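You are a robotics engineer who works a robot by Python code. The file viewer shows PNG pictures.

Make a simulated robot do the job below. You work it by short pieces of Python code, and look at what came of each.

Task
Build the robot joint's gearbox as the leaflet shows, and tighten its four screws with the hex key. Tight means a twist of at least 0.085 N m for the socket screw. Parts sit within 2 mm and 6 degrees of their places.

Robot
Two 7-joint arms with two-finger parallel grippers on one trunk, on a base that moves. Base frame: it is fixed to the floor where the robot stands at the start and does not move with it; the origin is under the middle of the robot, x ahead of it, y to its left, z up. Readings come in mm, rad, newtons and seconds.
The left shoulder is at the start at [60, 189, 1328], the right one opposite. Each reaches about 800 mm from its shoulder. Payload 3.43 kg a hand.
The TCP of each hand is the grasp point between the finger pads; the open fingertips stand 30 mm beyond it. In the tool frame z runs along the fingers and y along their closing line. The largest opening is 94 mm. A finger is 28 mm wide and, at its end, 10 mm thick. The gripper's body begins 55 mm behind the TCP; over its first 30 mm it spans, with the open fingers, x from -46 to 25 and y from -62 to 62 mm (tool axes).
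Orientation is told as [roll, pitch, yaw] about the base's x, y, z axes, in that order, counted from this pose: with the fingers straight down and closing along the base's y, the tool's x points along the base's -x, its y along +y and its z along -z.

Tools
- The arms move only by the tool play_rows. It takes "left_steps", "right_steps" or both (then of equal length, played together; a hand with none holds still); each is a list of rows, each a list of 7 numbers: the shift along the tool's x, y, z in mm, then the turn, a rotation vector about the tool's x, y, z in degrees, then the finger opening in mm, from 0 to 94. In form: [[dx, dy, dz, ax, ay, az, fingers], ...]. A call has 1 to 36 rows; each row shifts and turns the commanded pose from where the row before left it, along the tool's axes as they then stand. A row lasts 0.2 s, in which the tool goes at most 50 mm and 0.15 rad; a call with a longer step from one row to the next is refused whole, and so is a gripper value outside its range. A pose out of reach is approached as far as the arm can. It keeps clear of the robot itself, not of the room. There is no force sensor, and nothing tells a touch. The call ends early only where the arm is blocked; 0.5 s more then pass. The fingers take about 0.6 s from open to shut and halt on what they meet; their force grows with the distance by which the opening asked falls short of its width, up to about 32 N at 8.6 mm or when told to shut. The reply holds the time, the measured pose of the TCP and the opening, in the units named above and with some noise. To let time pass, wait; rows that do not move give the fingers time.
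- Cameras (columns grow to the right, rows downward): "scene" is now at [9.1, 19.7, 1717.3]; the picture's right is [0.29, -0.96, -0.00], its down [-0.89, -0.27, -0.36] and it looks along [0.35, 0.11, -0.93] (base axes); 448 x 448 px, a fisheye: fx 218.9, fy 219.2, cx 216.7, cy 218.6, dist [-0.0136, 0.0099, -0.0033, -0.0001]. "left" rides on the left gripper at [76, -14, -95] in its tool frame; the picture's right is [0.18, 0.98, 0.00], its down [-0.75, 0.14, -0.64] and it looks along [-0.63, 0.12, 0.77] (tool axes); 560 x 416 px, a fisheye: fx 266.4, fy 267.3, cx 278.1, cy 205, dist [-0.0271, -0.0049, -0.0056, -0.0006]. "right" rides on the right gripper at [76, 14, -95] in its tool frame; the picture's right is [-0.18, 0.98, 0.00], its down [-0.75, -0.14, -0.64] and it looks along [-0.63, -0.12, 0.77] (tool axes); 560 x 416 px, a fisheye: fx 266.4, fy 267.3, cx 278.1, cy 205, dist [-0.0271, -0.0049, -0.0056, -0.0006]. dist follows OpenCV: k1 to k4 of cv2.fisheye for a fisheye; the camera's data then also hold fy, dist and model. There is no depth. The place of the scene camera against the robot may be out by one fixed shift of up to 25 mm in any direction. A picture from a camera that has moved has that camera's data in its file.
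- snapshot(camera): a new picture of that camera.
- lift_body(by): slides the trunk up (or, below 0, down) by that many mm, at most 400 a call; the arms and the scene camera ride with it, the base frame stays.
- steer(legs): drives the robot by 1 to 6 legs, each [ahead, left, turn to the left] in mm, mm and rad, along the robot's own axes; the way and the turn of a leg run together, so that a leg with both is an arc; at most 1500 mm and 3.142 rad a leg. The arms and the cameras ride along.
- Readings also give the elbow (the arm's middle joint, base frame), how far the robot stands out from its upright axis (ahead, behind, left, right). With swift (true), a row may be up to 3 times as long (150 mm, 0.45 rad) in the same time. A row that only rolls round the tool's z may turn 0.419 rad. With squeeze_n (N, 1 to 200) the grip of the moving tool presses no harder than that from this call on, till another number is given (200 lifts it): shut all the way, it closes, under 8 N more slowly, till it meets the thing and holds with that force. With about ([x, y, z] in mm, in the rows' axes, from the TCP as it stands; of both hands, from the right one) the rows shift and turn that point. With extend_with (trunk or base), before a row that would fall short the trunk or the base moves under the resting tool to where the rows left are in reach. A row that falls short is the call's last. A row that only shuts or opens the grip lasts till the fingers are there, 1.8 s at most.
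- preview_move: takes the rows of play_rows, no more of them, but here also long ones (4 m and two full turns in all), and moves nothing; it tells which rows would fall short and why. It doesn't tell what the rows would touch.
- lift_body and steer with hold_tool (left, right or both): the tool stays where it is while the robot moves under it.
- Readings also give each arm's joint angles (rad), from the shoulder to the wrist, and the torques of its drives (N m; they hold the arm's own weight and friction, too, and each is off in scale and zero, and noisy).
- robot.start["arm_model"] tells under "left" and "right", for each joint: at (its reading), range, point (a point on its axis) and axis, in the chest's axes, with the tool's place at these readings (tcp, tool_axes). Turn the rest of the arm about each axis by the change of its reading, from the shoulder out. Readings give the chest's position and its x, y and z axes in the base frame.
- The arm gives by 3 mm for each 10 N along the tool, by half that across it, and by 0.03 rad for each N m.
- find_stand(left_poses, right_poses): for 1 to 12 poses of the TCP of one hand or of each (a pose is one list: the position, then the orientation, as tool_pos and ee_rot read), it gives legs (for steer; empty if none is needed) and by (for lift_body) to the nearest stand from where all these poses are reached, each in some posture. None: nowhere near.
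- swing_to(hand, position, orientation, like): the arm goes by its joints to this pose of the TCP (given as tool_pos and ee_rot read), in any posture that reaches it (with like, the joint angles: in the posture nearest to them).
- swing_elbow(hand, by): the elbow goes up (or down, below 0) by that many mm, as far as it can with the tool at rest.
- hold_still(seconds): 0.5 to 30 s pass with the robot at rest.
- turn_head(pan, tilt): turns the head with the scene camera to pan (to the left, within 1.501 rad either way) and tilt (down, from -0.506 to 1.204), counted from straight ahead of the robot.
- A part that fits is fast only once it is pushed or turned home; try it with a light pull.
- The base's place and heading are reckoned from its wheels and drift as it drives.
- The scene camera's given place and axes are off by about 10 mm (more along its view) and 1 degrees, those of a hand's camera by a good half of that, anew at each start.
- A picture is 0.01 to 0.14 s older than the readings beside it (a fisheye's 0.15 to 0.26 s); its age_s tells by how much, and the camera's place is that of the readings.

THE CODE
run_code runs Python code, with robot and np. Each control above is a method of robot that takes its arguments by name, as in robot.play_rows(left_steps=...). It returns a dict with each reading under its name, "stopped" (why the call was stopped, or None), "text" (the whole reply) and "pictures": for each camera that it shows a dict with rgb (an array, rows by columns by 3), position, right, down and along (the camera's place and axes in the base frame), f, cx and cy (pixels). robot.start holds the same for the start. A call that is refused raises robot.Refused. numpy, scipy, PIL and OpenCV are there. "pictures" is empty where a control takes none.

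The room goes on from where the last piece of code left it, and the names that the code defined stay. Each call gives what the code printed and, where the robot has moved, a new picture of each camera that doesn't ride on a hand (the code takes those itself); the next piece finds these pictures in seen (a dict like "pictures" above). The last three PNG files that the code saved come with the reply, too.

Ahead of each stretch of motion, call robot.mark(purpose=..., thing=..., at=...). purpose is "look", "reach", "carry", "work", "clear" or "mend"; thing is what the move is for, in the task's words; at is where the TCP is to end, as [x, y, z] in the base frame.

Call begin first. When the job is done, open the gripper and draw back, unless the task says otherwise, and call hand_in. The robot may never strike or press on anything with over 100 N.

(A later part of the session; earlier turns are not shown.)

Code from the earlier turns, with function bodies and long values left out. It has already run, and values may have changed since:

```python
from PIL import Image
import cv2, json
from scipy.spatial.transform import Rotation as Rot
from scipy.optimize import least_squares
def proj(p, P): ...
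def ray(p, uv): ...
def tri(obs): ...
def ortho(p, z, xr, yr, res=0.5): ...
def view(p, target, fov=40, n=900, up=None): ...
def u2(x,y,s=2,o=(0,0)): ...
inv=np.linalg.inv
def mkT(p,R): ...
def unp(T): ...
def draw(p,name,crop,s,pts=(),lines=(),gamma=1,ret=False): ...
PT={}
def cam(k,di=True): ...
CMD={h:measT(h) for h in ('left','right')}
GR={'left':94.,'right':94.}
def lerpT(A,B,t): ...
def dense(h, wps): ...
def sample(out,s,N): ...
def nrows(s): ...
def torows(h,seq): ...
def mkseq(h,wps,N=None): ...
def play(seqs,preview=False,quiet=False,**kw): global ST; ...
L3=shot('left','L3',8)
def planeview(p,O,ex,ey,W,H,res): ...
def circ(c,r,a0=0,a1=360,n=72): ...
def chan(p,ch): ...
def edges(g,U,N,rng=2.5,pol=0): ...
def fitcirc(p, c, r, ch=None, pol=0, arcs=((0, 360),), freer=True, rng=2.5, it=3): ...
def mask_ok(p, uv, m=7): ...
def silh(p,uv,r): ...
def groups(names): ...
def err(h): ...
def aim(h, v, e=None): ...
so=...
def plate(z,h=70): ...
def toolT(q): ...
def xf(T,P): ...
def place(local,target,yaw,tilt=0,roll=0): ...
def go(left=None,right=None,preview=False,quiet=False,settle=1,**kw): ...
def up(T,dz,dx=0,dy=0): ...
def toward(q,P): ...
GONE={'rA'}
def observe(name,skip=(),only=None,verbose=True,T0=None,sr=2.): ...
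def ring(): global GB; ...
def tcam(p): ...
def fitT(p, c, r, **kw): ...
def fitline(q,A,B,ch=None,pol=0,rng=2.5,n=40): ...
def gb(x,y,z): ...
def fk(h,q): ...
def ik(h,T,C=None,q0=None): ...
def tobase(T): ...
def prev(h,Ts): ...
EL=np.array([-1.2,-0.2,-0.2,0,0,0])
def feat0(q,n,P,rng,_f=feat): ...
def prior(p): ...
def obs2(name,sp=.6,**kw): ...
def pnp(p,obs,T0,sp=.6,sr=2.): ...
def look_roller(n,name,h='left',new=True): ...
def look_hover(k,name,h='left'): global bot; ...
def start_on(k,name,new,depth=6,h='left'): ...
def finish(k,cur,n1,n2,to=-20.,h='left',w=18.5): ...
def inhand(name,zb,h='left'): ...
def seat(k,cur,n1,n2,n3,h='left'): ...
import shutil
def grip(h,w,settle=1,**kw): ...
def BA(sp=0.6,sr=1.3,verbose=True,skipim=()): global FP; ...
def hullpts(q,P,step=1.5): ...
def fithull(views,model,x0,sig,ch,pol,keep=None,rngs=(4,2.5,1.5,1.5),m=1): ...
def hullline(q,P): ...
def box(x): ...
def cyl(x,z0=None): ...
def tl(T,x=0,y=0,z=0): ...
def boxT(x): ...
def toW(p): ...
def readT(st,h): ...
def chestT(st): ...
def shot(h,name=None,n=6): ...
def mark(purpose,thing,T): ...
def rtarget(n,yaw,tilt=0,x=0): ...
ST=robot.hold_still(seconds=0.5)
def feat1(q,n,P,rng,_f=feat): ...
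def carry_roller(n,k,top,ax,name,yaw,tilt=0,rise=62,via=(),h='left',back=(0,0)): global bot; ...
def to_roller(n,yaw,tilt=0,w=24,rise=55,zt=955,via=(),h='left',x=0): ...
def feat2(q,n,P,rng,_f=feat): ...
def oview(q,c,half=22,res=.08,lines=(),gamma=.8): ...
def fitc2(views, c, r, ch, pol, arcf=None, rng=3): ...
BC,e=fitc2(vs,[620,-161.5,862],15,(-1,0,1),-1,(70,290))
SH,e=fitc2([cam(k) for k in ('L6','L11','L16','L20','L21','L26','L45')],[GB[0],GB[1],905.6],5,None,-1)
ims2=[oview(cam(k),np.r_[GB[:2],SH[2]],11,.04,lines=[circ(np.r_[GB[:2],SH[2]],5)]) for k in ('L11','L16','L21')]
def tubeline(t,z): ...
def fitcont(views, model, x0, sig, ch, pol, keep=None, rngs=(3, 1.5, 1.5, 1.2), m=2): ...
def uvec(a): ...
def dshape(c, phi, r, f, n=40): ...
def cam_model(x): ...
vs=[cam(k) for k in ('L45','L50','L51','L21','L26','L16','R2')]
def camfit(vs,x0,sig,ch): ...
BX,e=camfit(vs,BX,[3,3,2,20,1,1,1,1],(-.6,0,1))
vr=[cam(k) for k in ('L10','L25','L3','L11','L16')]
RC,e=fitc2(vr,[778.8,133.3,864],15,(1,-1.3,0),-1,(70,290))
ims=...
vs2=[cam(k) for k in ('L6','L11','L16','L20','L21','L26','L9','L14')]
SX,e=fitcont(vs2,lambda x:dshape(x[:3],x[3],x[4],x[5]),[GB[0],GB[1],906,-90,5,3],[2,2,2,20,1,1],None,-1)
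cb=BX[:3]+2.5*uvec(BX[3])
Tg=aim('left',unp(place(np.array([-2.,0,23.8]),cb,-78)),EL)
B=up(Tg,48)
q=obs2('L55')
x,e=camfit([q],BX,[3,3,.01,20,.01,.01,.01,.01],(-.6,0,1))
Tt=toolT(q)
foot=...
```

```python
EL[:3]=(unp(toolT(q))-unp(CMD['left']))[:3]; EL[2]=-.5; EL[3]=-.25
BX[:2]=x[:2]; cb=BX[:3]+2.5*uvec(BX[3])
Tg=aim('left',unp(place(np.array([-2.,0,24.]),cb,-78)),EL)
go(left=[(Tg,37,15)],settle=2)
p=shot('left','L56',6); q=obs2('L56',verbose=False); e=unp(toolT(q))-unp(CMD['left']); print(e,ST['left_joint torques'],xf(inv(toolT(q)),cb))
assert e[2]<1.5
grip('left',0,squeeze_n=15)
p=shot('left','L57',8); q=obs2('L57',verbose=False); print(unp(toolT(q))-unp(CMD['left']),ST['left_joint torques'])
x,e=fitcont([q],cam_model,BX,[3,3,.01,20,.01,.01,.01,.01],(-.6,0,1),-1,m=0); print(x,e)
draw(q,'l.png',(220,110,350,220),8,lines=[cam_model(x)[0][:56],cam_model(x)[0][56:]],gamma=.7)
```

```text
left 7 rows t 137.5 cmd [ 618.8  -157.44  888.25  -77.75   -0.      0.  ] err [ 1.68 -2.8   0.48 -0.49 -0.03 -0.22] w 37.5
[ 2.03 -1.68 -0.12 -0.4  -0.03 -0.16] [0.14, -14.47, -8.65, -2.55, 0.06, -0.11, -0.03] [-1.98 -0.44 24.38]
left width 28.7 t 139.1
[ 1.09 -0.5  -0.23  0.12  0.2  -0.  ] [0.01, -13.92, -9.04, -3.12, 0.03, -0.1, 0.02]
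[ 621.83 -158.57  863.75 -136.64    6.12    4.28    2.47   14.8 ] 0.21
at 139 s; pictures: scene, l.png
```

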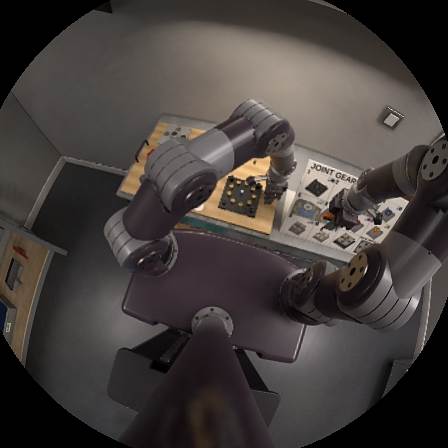

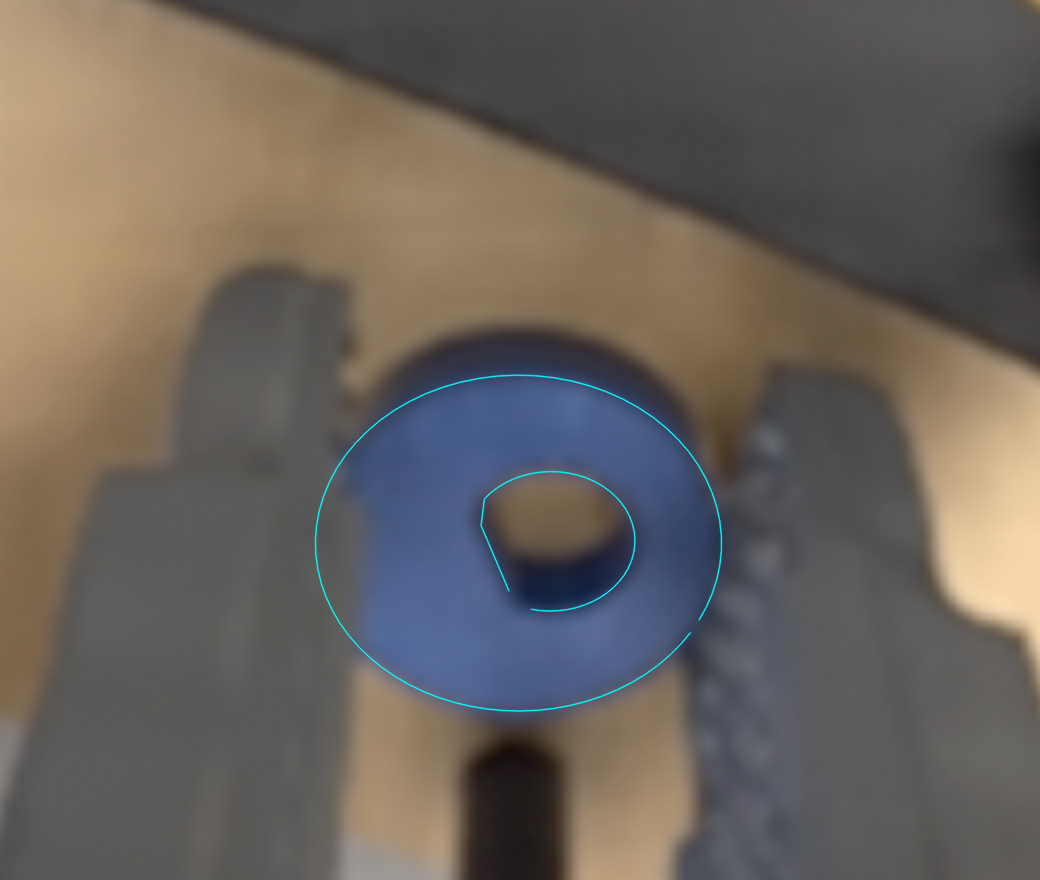

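```python
Tt=toolT(q); hole=xf(inv(Tt),x[:3]); hole[2]=24.3; rel=-135.6-unp(Tt)[3]; print(hole,rel)
SHT=np.r_[GB[:2],906.1]; FLAT=-90.3
Th=aim('left',unp(place(hole+[0,0,8],SHT+[0,0,5],FLAT-rel)),EL); print(unp(Th))
mark('carry','blue cam onto the shaft',Th)
go(left=[(up(CMD['left'],66),None,25,20),(up(Th,12),None,35,12),(Th,None,10)],settle=2)
def cam_hover(name,X,ch,zt,show=True):
    p=shot('left',name,8); q=obs2(name); Tt=toolT(q); print('true-cmd',unp(Tt)-unp(CMD['left']),ST['left_joint torques'])
    x0=X.copy(); x0[:3]=xf(Tt,np.r_[hole[:2],zt]); x0[3]=unp(Tt)[3]+rel
    x,e=fitcont([q],cam_model,x0,[3,3,.01,20,.01,.01,.01,.01],ch,-1,m=0)
    print('hole-shaft',x[:3]-[0,0,8]-SHT,'flat',x[3].round(1),'predicted',x0[:3]-[0,0,8]-SHT,x0[3].round(1),e,'in hand',xf(inv(Tt),x[:3]))
    ls=[cam_model(x)[0][:56],cam_model(x)[0][56:],dshape(SHT,FLAT,5,3.2)[0]]
    im=draw(q,'',(230,120,340,210),8,lines=ls,gamma=.6,ret=True); full=draw(q,'',(80,0,500,360),2,lines=[circ(PT['pin%d'%j],2.5) for j in range(9)]+[circ(PT[n],2.8) for n in so],gamma=.7,ret=True)
    Image.fromarray(np.hstack([full,im])).save('l2.png'); return x
x=cam_hover('L58',BX,(-.6,0,1),24.3)
```

```text
[-0.96  1.76 24.3 ] -57.96905645607451
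[589.46 -57.67 943.9  -32.08  -0.     0.  ]
left 13 rows t 141.8 cmd [589.46 -57.67 943.9  -32.08  -0.     0.  ] err [-0.45 -2.96  0.6   0.02 -0.2   0.15] w 28.7
L58 DI [ 1.54  0.21  1.03 -1.38  2.3  -2.88] {'pin4': [-0.2, -0.0], 'pin5': [-0.1, -0.3], 'pin6': [0.1, -0.0], 'pin7': [0.3, 0.0], 'pin8': [0.2, -0.2], 'p10': [0.2, -0.0], 'p11': [0.1, -0.0], 'p20': [0.1, -0.1], 'p21': [-0.1, -0.1], 'p22': [0.0, -0.0], 'so0': [-0.0, 0.2], 'so2': [0.1, 0.2], 'so3': [-0.2, 0.0]}
true-cmd [ 1.1  -1.59  0.04  0.23 -0.13  0.16] [0.22, -11.76, -7.82, -2.39, 0.14, -0.04, -0.06]
hole-shaft [-0.34  0.28  5.54] flat -87.0 predicted [-0.44  0.27  5.54] -89.8 0.24 in hand [-1.03  1.82 24.3 ]
at 142 s; pictures: scene, l2.png
```

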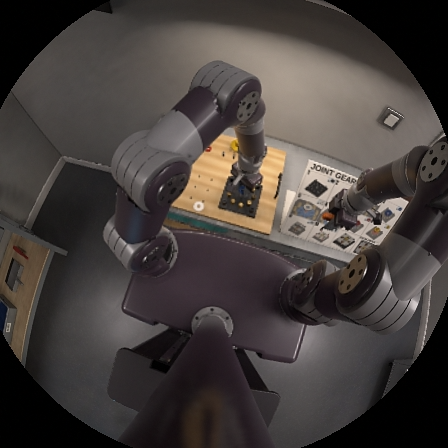

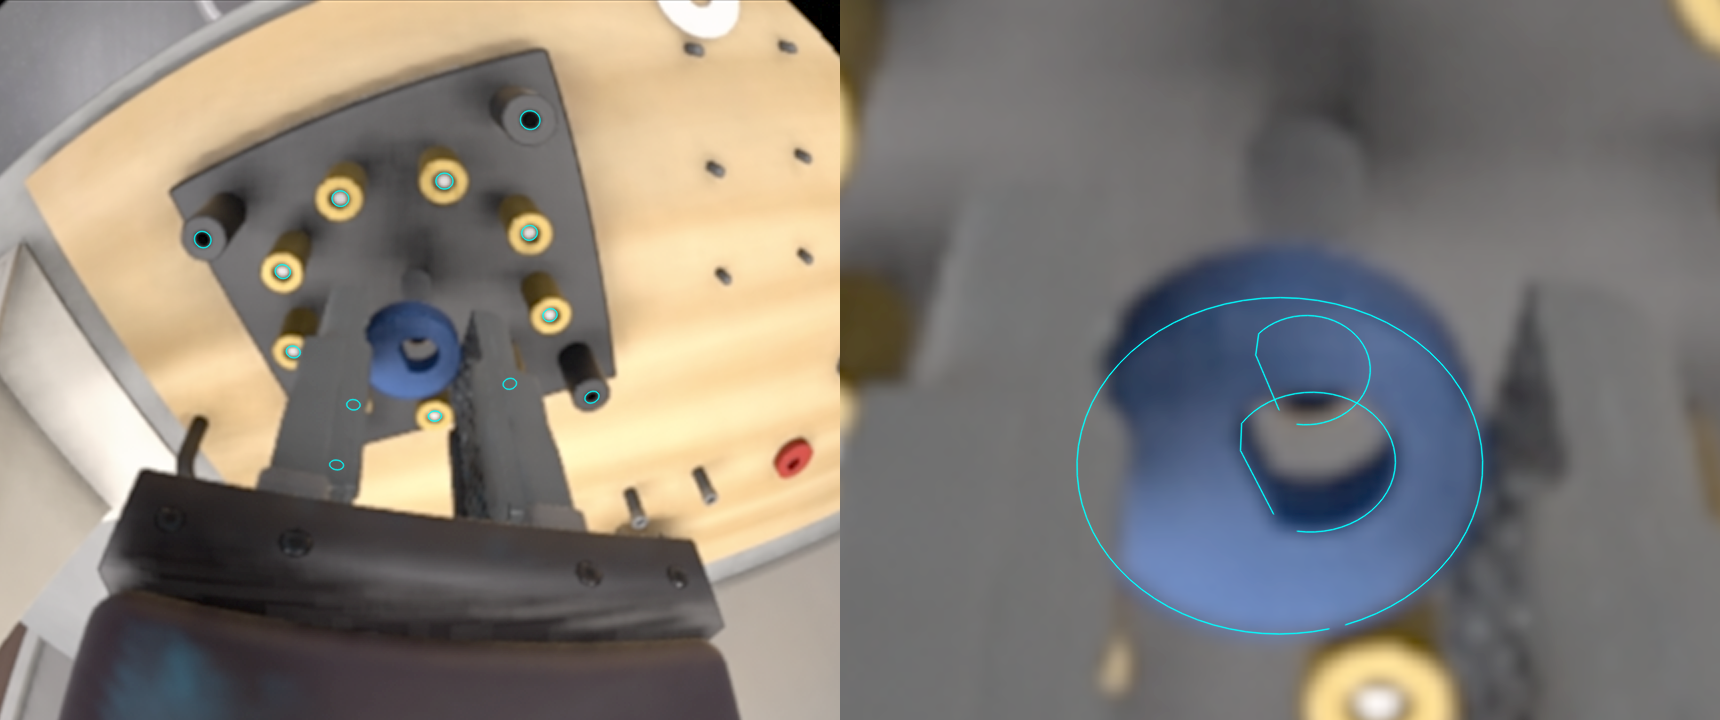

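```python
def rotabout(T,P,deg):
    R=Rot.from_euler('z',deg,degrees=True).as_matrix(); return mkT(np.array(P)-R@np.array(P),R)@T
d=x[:3]-[0,0,8]-SHT
T1=up(rotabout(CMD['left'],x[:3],-1.4),-d[2]+1.5,-d[0],-d[1])
go(left=[(T1,None,3),(up(T1,-6.5),None,3)],settle=1)
x=cam_hover('L59',BX,(-.6,0,1),24.3)
```

```text
left 6 rows t 143.1 cmd [589.82 -57.88 933.36 -33.48  -0.     0.  ] err [-0.98 -1.66 -0.03 -0.09  0.06 -0.32] w 28.7
L59 DI [ 0.77  1.36  0.85 -1.41  3.45  0.3 ] {'pin4': [-0.3, -0.0], 'pin5': [-0.2, -0.2], 'pin6': [0.0, -0.1], 'pin7': [0.3, -0.1], 'pin8': [0.2, -0.2], 'p10': [0.1, -0.0], 'p11': [0.1, -0.0], 'p20': [-0.0, 0.0], 'p21': [-0.1, -0.1], 'p22': [0.0, -0.0], 'so0': [-0.1, 0.1], 'so2': [0.3, 0.3], 'so3': [-0.1, 0.0]}
true-cmd [ 1.1  -1.17  0.29  0.03  0.1  -0.15] [-0.07, -11.96, -7.54, -2.03, 0.02, -0.09, 0.04]
hole-shaft [ 0.06  0.33 -4.75] flat -87.9 predicted [-0.05  0.27 -4.75] -91.4 0.22 in hand [-1.01  1.87 24.3 ]
at 143 s; pictures: scene, l2.png
```

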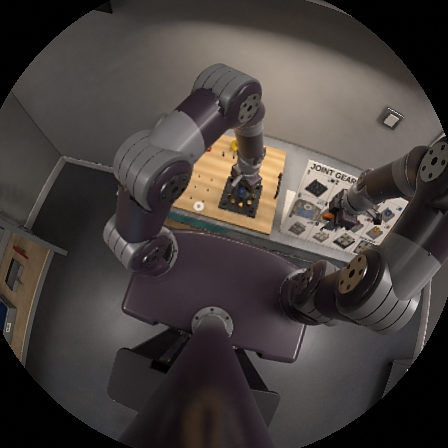

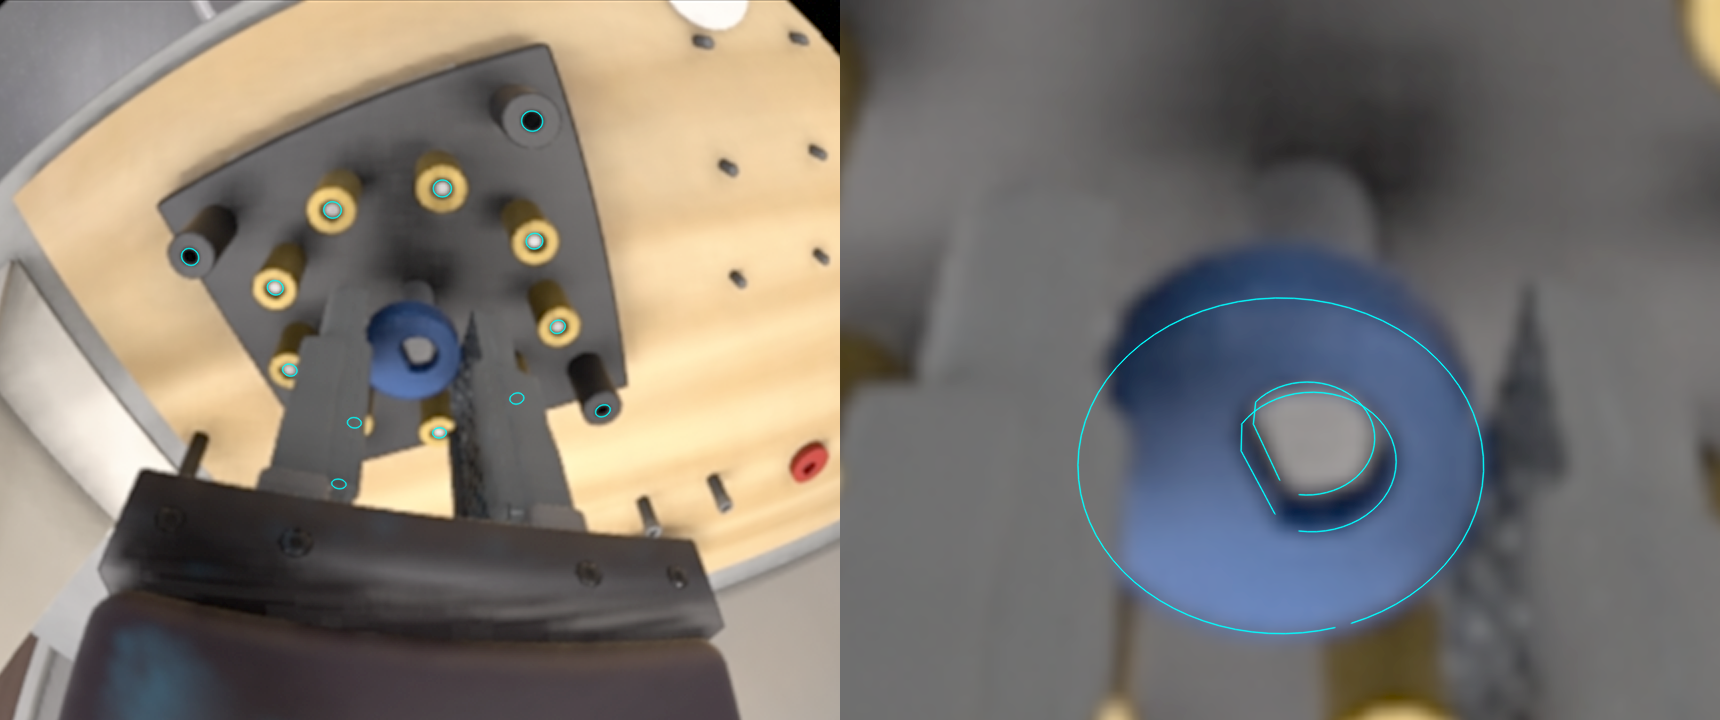

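```python
go(left=[(up(CMD['left'],-29.3,0,-.2),None,7)],settle=1)
x=cam_hover('L60',BX,(-.6,0,1),24.3); shutil.copy('l2.png','l3.png')
print('cam top',x[2])
mark('clear','blue cam on the shaft',CMD['left']); grip('left',35)
p=shot('left','L61',8); q=obs2('L61',verbose=False); print(unp(toolT(q))-unp(CMD['left']),ST['left_joint torques'])
x0=BX.copy(); x0[:4]=[*GB[:2],880,-90]
x,e=fitcont([q],cam_model,x0,[3,3,.01,20,.01,.01,.01,.01],(-.6,0,1),-1,m=0,keep=lambda q,P,O,U:np.arange(len(P))>=56); print(x[:3]+2.47*uvec(x[3])-np.r_[GB[:2],0],e)
draw(q,'l.png',(220,110,350,220),8,lines=[cam_model(x0)[0][56:]],gamma=.6)
```

```text
left 7 rows t 144.6 cmd [589.82 -58.08 904.06 -33.48  -0.     0.  ] err [ 0.86 -1.28 -0.85 -0.12  0.16 -0.15] w 28.7
L60 DI [-0.18  1.03 -1.07 -0.45  2.72 -2.03] {'pin4': [-0.2, -0.1], 'pin5': [-0.2, -0.3], 'pin6': [0.1, -0.0], 'pin7': [0.2, -0.2], 'pin8': [0.3, -0.2], 'p10': [0.1, -0.0], 'p11': [0.1, 0.0], 'p20': [-0.0, -0.1], 'p21': [-0.1, -0.1], 'so0': [-0.1, 0.3], 'so2': [0.2, 0.4], 'so3': [-0.1, 0.0]}
true-cmd [ 1.05 -1.14  0.67  0.07  0.18 -0.1 ] [0.26, -11.42, -7.15, -1.73, 0.03, 0.04, 0.03]
hole-shaft [ -0.77   0.48 -33.67] flat -79.0 predicted [ -0.05   0.1  -33.67] -91.4 0.33 in hand [-0.15  1.68 24.3 ]
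cam top 880.4322422366874
left width 34.7 t 145.6
[ 1.15 -1.02 -0.49  0.09  0.02  0.08] [0.42, -11.59, -6.9, -1.58, 0.11, -0.14, -0.05]
[ -0.5   -2.26 880.  ] 0.13
at 146 s; pictures: scene, l2.png, l3.png, l.png
```

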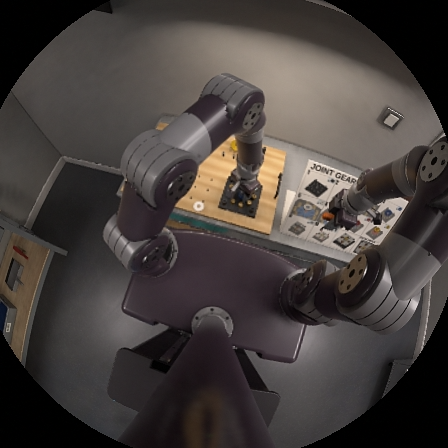

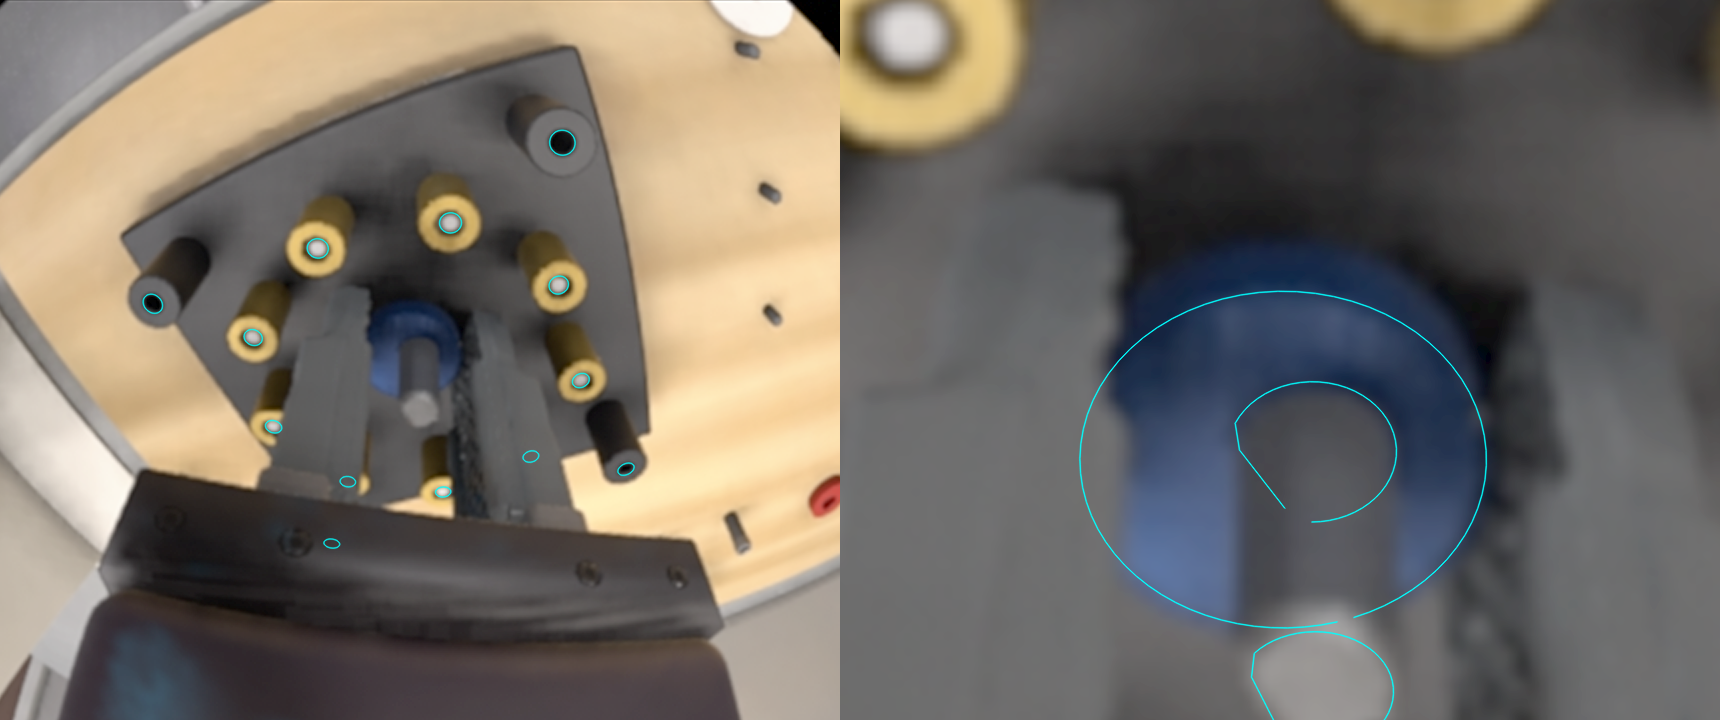

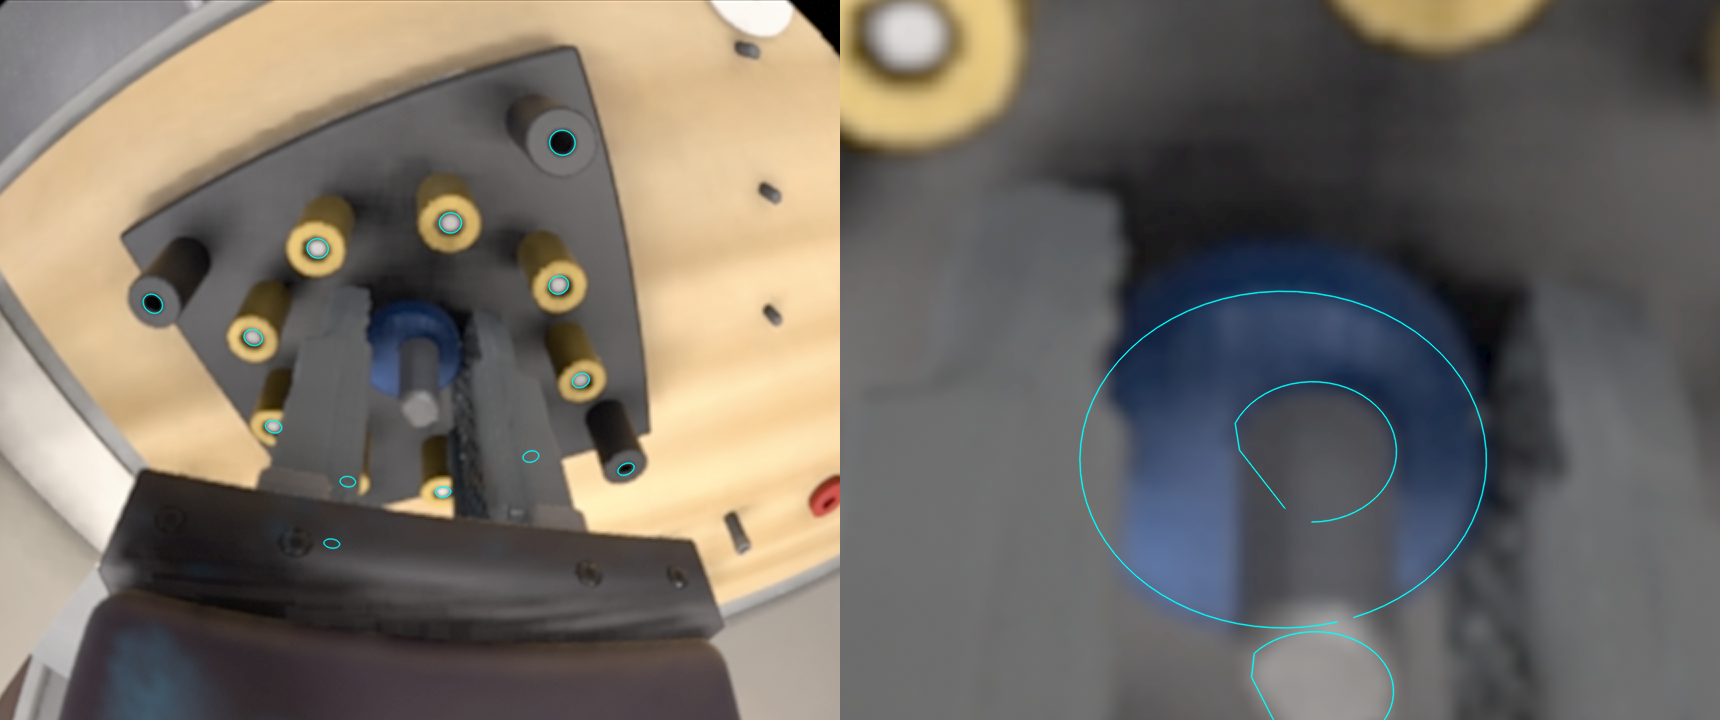

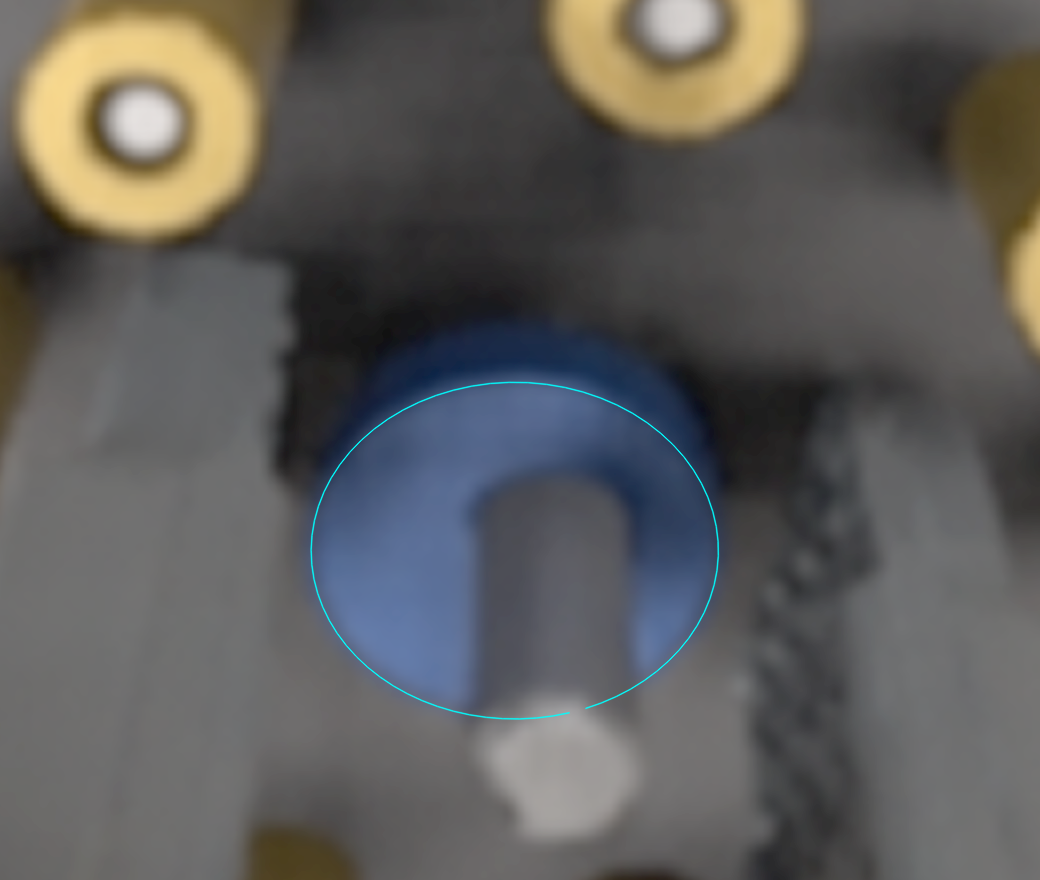

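```python
GONE|={'bdh0','bdh1','bdh2','bdh3'}
def cyclo(R=46.,e=2.5,rr=7.,n=192):
    # disc outline in its own frame, a valley at angle 0; points and outward normals
    t=np.linspace(0,2*np.pi,n,endpoint=False); P=R*np.exp(1j*t)-e*np.exp(9j*t); d=1j*(R*np.exp(1j*t)-9*e*np.exp(9j*t)); N=-1j*d/np.abs(d); Q=P-rr*N
    return np.stack([Q.real,Q.imag,0*t],-1),np.stack([N.real,N.imag,0*t],-1)
def disc_model(x):
    # centre xyz, valley direction, roller radius + play, bore r, hole circle R, hole r, hole phase, e
    R=Rot.from_euler('z',x[3],degrees=True).as_matrix(); P,O=cyclo(46,x[9],x[4]); a=np.arange(0,360,8.); b=np.arange(0,360,20.)
    Ps=[P,x[5]*uvec(a)]+[x[6]*uvec(x[8]+45.*k)+x[7]*uvec(b) for k in range(8)]; Os=[O,-uvec(a)]+[-uvec(b)]*8
    return np.concatenate(Ps)@R.T+x[:3],np.concatenate(Os)@R.T
def dlines(x): P=disc_model(x)[0]; cl=lambda A:np.r_[A,A[:1]]; return [cl(P[:192]),cl(P[192:237])]+[cl(P[237+18*k:255+18*k]) for k in range(8)]
def sil_only(q,P,O,U): return ((P-q['position'])*O).sum(1)>-5
vb=[cam(k) for k in ('L3','L4','L30','L2')]
BD,e=fitcont(vb,disc_model,[556,241.5,863.5,23.5,7.3,15.3,26,5.8,0,2.5],[3,3,2,8,1,1,1,1,5,.5],(-.6,0,1),-1,keep=sil_only,rngs=(4,2.5,1.5,1.5)); print('blue',BD,e)
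vr=[cam(k) for k in ('L3','L4','L10','L30')]
c=tri([(cam('L30'),u2(898,367)),(cam('L3'),u2(708,367)),(cam('L10'),u2(640/754*1120,294/560*832))]); print(c)
RD,e=fitcont(vr,disc_model,[c[0][0],c[0][1],c[0][2]-3,22,7.3,15.3,26,5.8,22.5,2.5],[4,4,5,8,1,1,1,1,5,.5],(1,-1.3,0),-1,keep=sil_only,rngs=(5,4,2.5,1.5,1.5)); print('red',RD,e)
ims=[oview(cam('L30'),BD[:3],50,.125,dlines(BD)),oview(cam('L10'),RD[:3],50,.125,dlines(RD))]
Image.fromarray(np.hstack(ims)).save('v.png')
ims=[view(cam('L10'),RD[:3],40,700,up=(0,0,1)),view(cam('L41'),BD[:3],28,700,up=(0,0,1))]
Image.fromarray(np.hstack(ims)).save('v2.png')
```

```text
blue [555.67 241.42 864.2   23.74   7.53  15.06  26.38   5.81   0.01   2.39] 0.11
(array([674.99, 336.47, 871.13]), [array([ 0.3, -0.2]), array([-0.3,  0.5]), array([-0.1, -0.3])])
red [675.33 336.3  872.71  21.83   7.44  14.58  26.45   5.19  22.71   2.32] 0.16
at 146 s; pictures: v.png, v2.png
```

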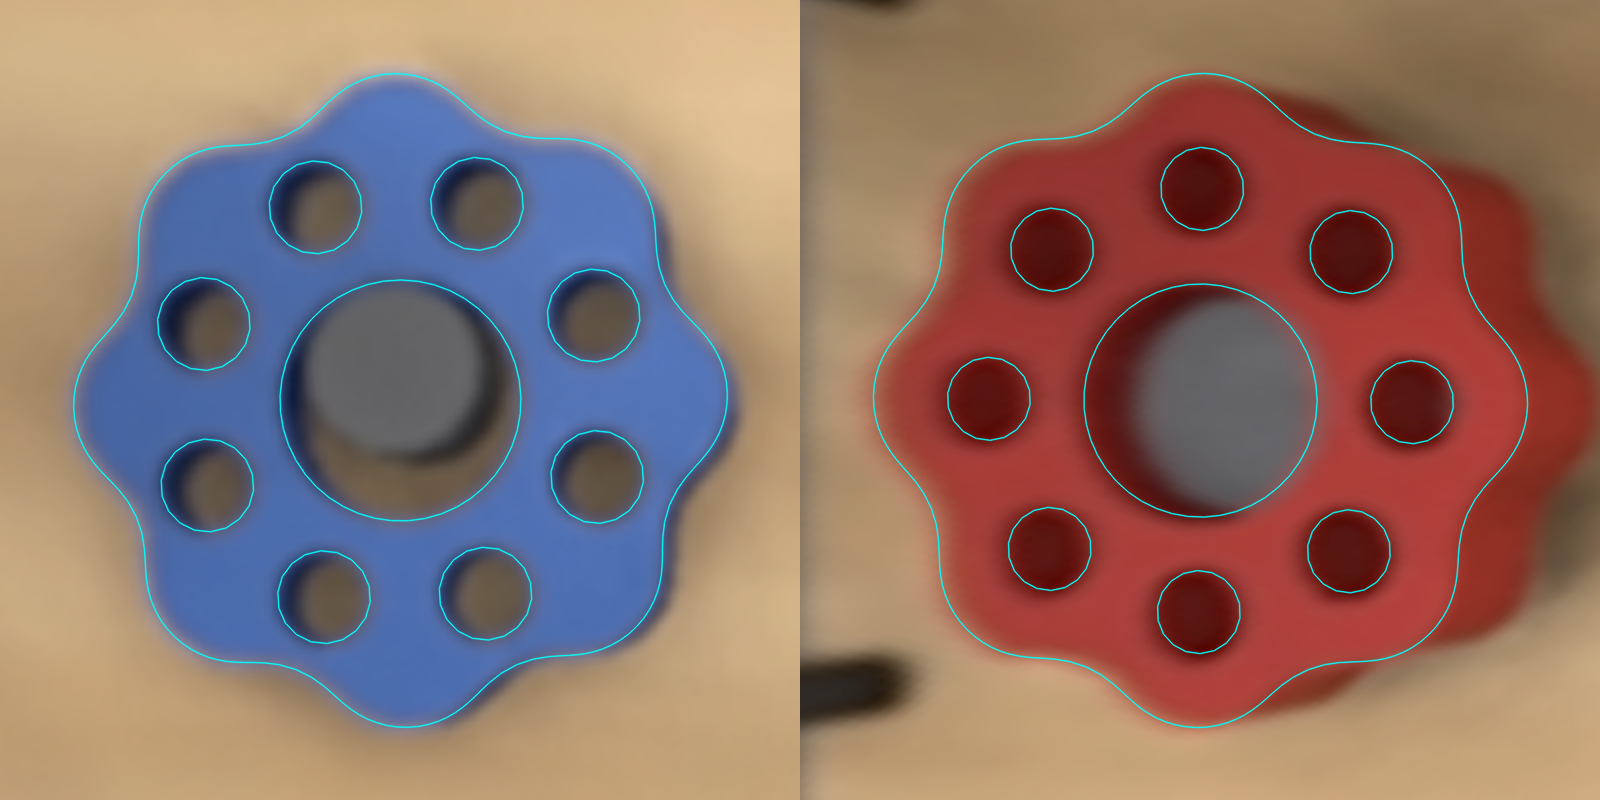

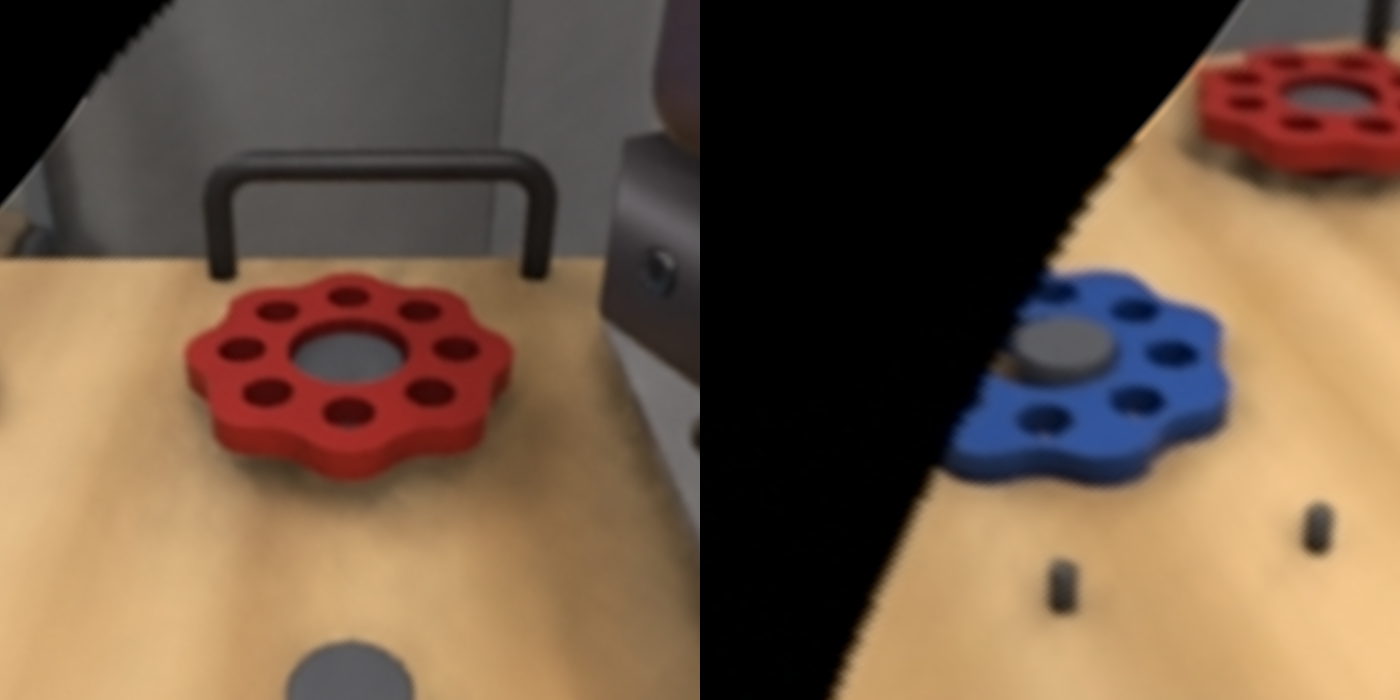

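```python
EL[:]=[1.2,-1.3,-0.3,0,0,0]
Tg=aim('left',[BD[0],BD[1],BD[2]+26,BD[3],0,0],EL)
mark('reach','blue disc',Tg)
go(left=[(up(CMD['left'],58),GR['left'],25,18),(up(Tg,50),88,42,25),(Tg,88,16)],settle=2)
p=shot('left','L62',8); q=obs2('L62'); Tt=toolT(q); print(unp(Tt)-unp(CMD['left']),ST['left_joint torques'])
fx=[3,3,1.5,5,.01,.01,.01,.01,.01,.01]
x,e=fitcont([q],disc_model,BD,fx,(-.6,0,1),-1,keep=sil_only,m=0); print(x,e,'in tool',xf(inv(Tt),x[:3]),x[3]-unp(Tt)[3])
draw(q,'l.png',(0,0,560,300),3,lines=dlines(x))
```

```text
left 16 rows t 149.6 cmd [554.47 242.72 890.5   23.74  -0.     0.  ] err [ 1.55 -1.01 -0.12 -0.23 -0.25 -0.43] w 87.5
L62 DI [-0.01 -0.23  0.09 -1.19  3.08 -0.75] {'p01': [-0.2, 0.1], 'p02': [0.1, -0.1], 'p10': [-0.2, 0.0], 'p11': [0.1, -0.0], 'p12': [0.1, 0.0], 'p20': [0.0, 0.0], 'p21': [0.2, -0.0]}
[ 1.32 -0.69 -0.23 -0.08 -0.21 -0.32] [0.08, -10.91, -7.1, -1.22, 0.06, -0.06, 0.0]
[555.63 241.09 864.2   23.65   7.53  15.06  26.38   5.81   0.01   2.39] 0.12 in tool [ 0.43 -0.65 26.08] -0.0077231277310296775
at 150 s; pictures: scene, l.png
```

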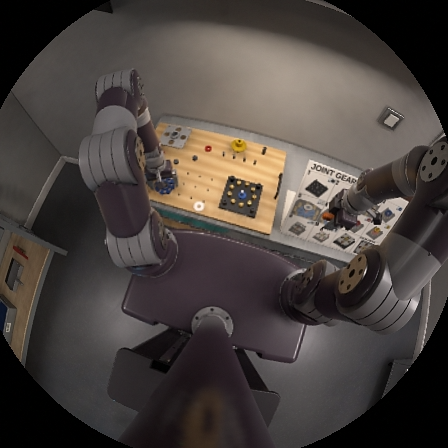

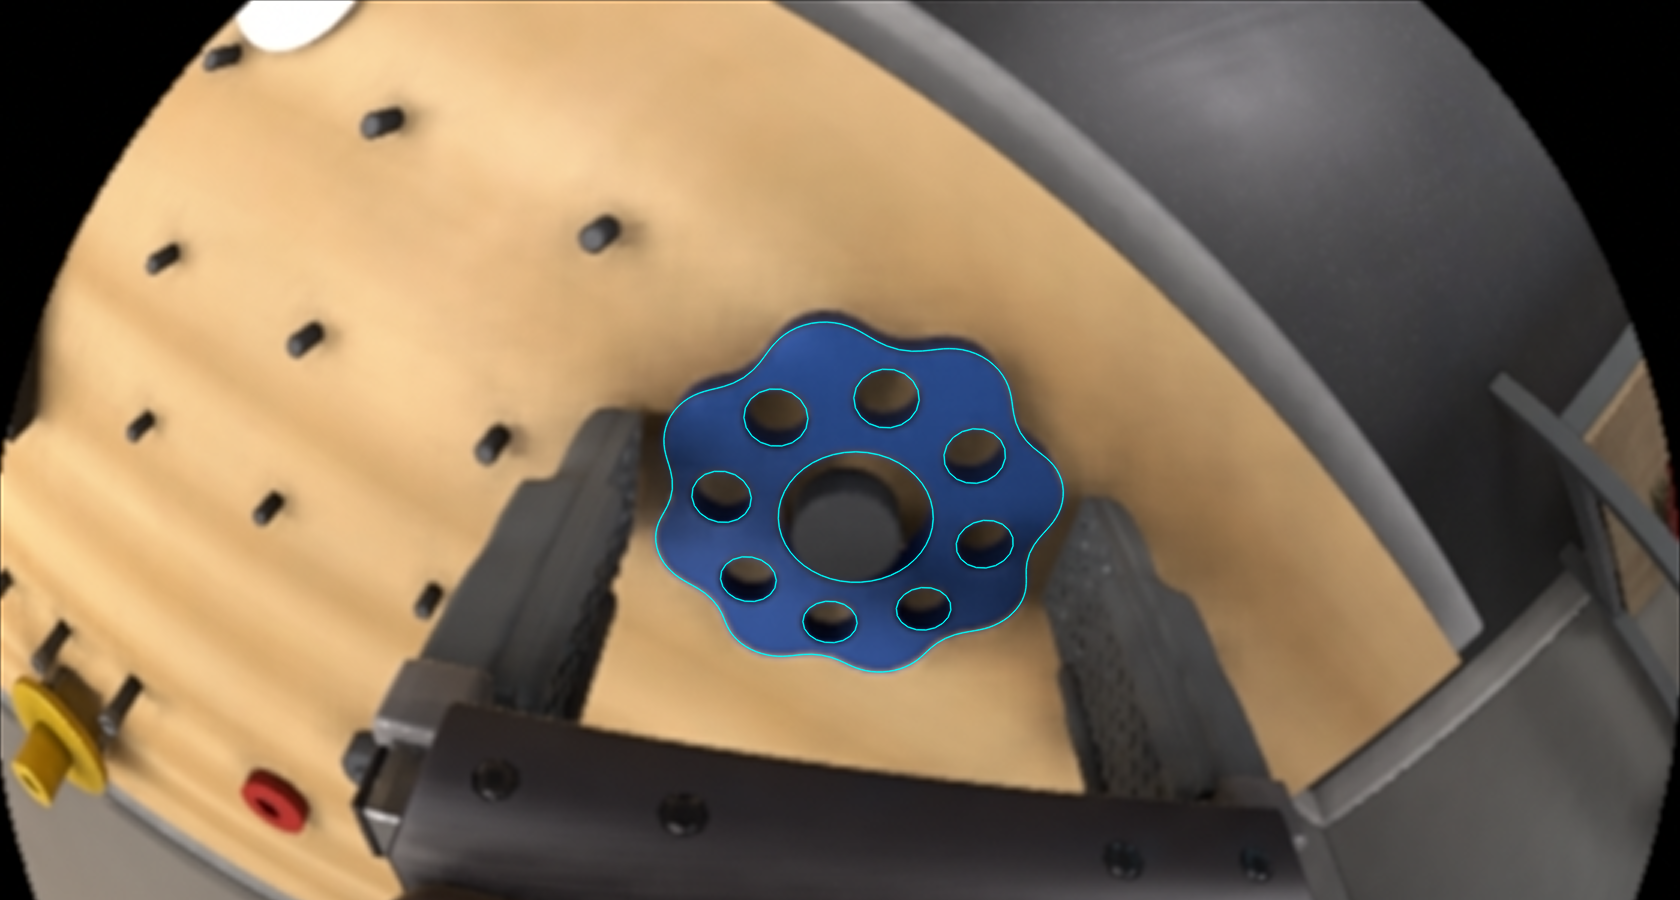

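```python
grip('left',0,squeeze_n=16)
def disc6(x,X):
    P,O=disc_model(np.r_[0,0,0,0,X[4:]]); R=Rot.from_euler('zyx',[x[3],x[4],x[5]],degrees=True).as_matrix(); return P@R.T+x[:3],O@R.T
def disc_look(name,X,ch,x0,show=True,**kw):
    p=shot('left',name,8); q=obs2(name,**kw); Tt=toolT(q); print('true-cmd',unp(Tt)-unp(CMD['left']),ST['left_joint torques'])
    x0=x0(Tt) if callable(x0) else x0
    x,e=fitcont([q],lambda x:disc6(x,X),x0,[3,3,1.5,5,2,2],ch,-1,keep=sil_only,m=0)
    print('disc',x,e,'in tool',xf(inv(Tt),x[:3]),round(x[3]-unp(Tt)[3],2))
    P=disc6(x,X)[0]; ls=[P[:192],P[192:237]]+[P[237+18*k:255+18*k] for k in range(8)]+[circ(PT['pin%d'%j]+[0,0,1],7) for j in range(9)]+[circ(PT[n],2.8) for n in so]
    if show: draw(q,'l.png',(100,0,470,290),4,lines=ls,gamma=.7)
    return x,Tt
x,Tt=disc_look('L63',BD,(-.6,0,1),np.r_[x[:4],0,0],show=False,verbose=False)
assert 73<ST['left_gripper_width']<80
dc=xf(inv(Tt),x[:3]); drel=x[3]-unp(Tt)[3]
BT=np.r_[GB[:2],0]+2.5*uvec(FLAT)
Th=aim('left',unp(place(dc,BT+[0,0,894+4+8],FLAT+90-drel)),EL)
mark('carry','blue disc into the ring of rollers',Th)
go(left=[(up(CMD['left'],66),None,22,25),(up(Th,24),None,40,16),(Th,None,10)],settle=2)
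x,Tt=disc_look('L64',BD,(-.6,0,1),lambda Tt:np.r_[xf(Tt,dc),unp(Tt)[3]+drel,0,0],skip=['pin%d'%j for j in range(9)]); print(x[:3]-BT)
```

```text
left width 76.7 t 150.8
true-cmd [ 1.33 -1.75  0.17 -0.04 -0.07 -0.3 ] [0.15, -11.05, -6.86, -1.22, 0.11, -0.08, -0.05]
disc [556.04 240.64 864.14  23.8    0.16  -0.24] 0.13 in tool [-0.13 -0.26 26.54] 0.1
left 16 rows t 154.7 cmd [591.39 -59.39 932.84  -0.4   -0.     0.  ] err [ 1.94  0.02 -1.31  0.04  0.06  0.03] w 76.7
L64 DI [-1.75  0.01 -0.71 -0.54  1.21 -1.02] {'p01': [-0.0, 0.1], 'p02': [-0.1, 0.1], 'p10': [0.0, 0.0], 'p11': [0.0, -0.0], 'p12': [0.1, -0.1], 'p20': [0.1, 0.1], 'p21': [0.2, -0.0], 'p22': [0.1, -0.1], 'so0': [-0.0, -0.0], 'so3': [-0.2, 0.0]}
true-cmd [ 1.83 -1.6  -0.69  0.13  0.09  0.06] [0.37, -11.99, -7.9, -2.26, -0.01, -0.07, 0.01]
disc [593.07 -61.34 906.49  -0.21   0.59   0.63] 0.11 in tool [ 0.2  -0.38 25.66] 0.07
[  0.35  -0.39 906.49]
at 155 s; pictures: scene, l.png
```

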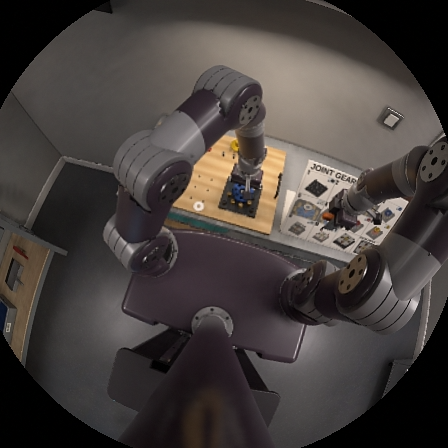

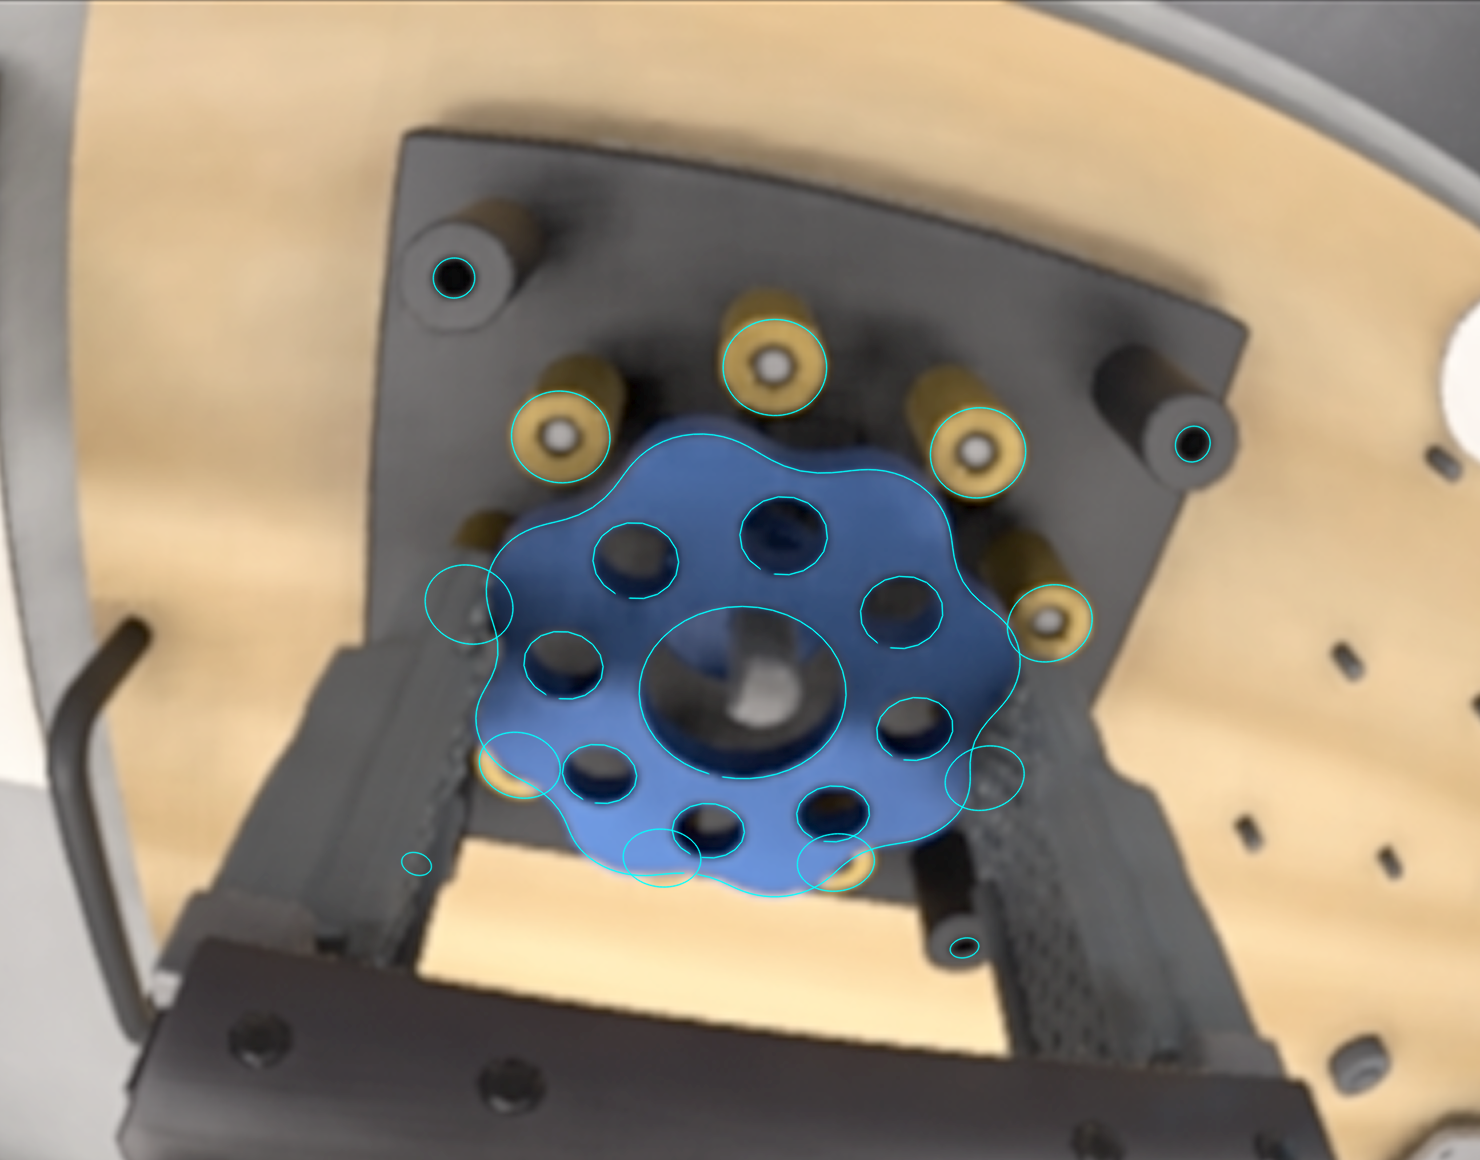

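```python
q=obs2('L64',skip=['pin%d'%j for j in range(5)]); Tt=toolT(q)
x0=np.r_[xf(Tt,[0,-.3,26.1]),unp(Tt)[3],0,0]
x,e=fitcont([q],lambda x:disc6(x,BD),x0,[3,3,.1,5,.3,.3],(-.6,0,1),-1,keep=sil_only,m=0); print(x,e,x[:3]-BT,unp(Tt))
d=x[:3]-BT
T1=up(rotabout(CMD['left'],x[:3],(FLAT+90)-x[3]),-3,-d[0],-d[1]); T2=T1.copy(); T2[2,3]=CMD['left'][2,3]+924.6-Tt[2,3]
go(left=[(T1,None,2),(T2,None,2)],settle=1)
x,Tt=disc_look('L65',BD,(-.6,0,1),lambda Tt:np.r_[xf(Tt,dc),unp(Tt)[3]+drel,0,0],skip=['pin%d'%j for j in range(5)]); print(x[:3]-BT,unp(Tt))
```

```text
L64 DI [-1.73 -0.06 -0.65 -0.51  1.32 -0.76] {'pin5': [-0.1, -0.1], 'pin6': [0.0, -0.1], 'pin7': [0.1, 0.0], 'pin8': [0.3, -0.2], 'p01': [-0.0, 0.1], 'p02': [-0.1, 0.1], 'p10': [0.0, 0.1], 'p11': [0.0, -0.0], 'p12': [0.1, -0.1], 'p20': [0.1, 0.1], 'p21': [0.2, 0.0], 'p22': [0.1, -0.1], 'so0': [-0.1, 0.1], 'so3': [-0.2, 0.1]}
[593.27 -61.21 905.98  -0.3    0.24   0.45] 0.13 [  0.56  -0.26 905.98] [593.21 -60.97 932.05  -0.28   0.08   0.07]
left 7 rows t 156.2 cmd [590.83 -59.13 925.39  -0.41  -0.     0.  ] err [ 2.54 -3.04  0.41 -0.09  0.19  0.01] w 76.7
L65 DI [ 1.13 -0.32 -0.11  0.79  3.64 -1.95] {'pin6': [0.0, -0.0], 'pin7': [0.1, 0.0], 'pin8': [0.1, -0.1], 'p01': [0.1, 0.1], 'p02': [-0.1, -0.1], 'p10': [0.1, 0.1], 'p11': [0.1, 0.1], 'p12': [0.0, -0.1], 'p20': [0.2, -0.1], 'p21': [0.0, -0.1], 'p22': [0.1, -0.0], 'so0': [-0.1, 0.1], 'so3': [-0.2, 0.1]}
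true-cmd [ 1.83 -1.53  0.2   0.13  0.13  0.09] [0.02, -11.03, -6.82, -1.56, 0.18, 0.01, -0.02]
disc [592.91 -60.86 899.34  -0.44  -0.26   0.34] 0.12 in tool [-0.19 -0.23 26.24] -0.16
[  0.19   0.1  899.34] [592.66 -60.67 925.58  -0.28   0.13   0.09]
at 156 s; pictures: scene, l.png
```

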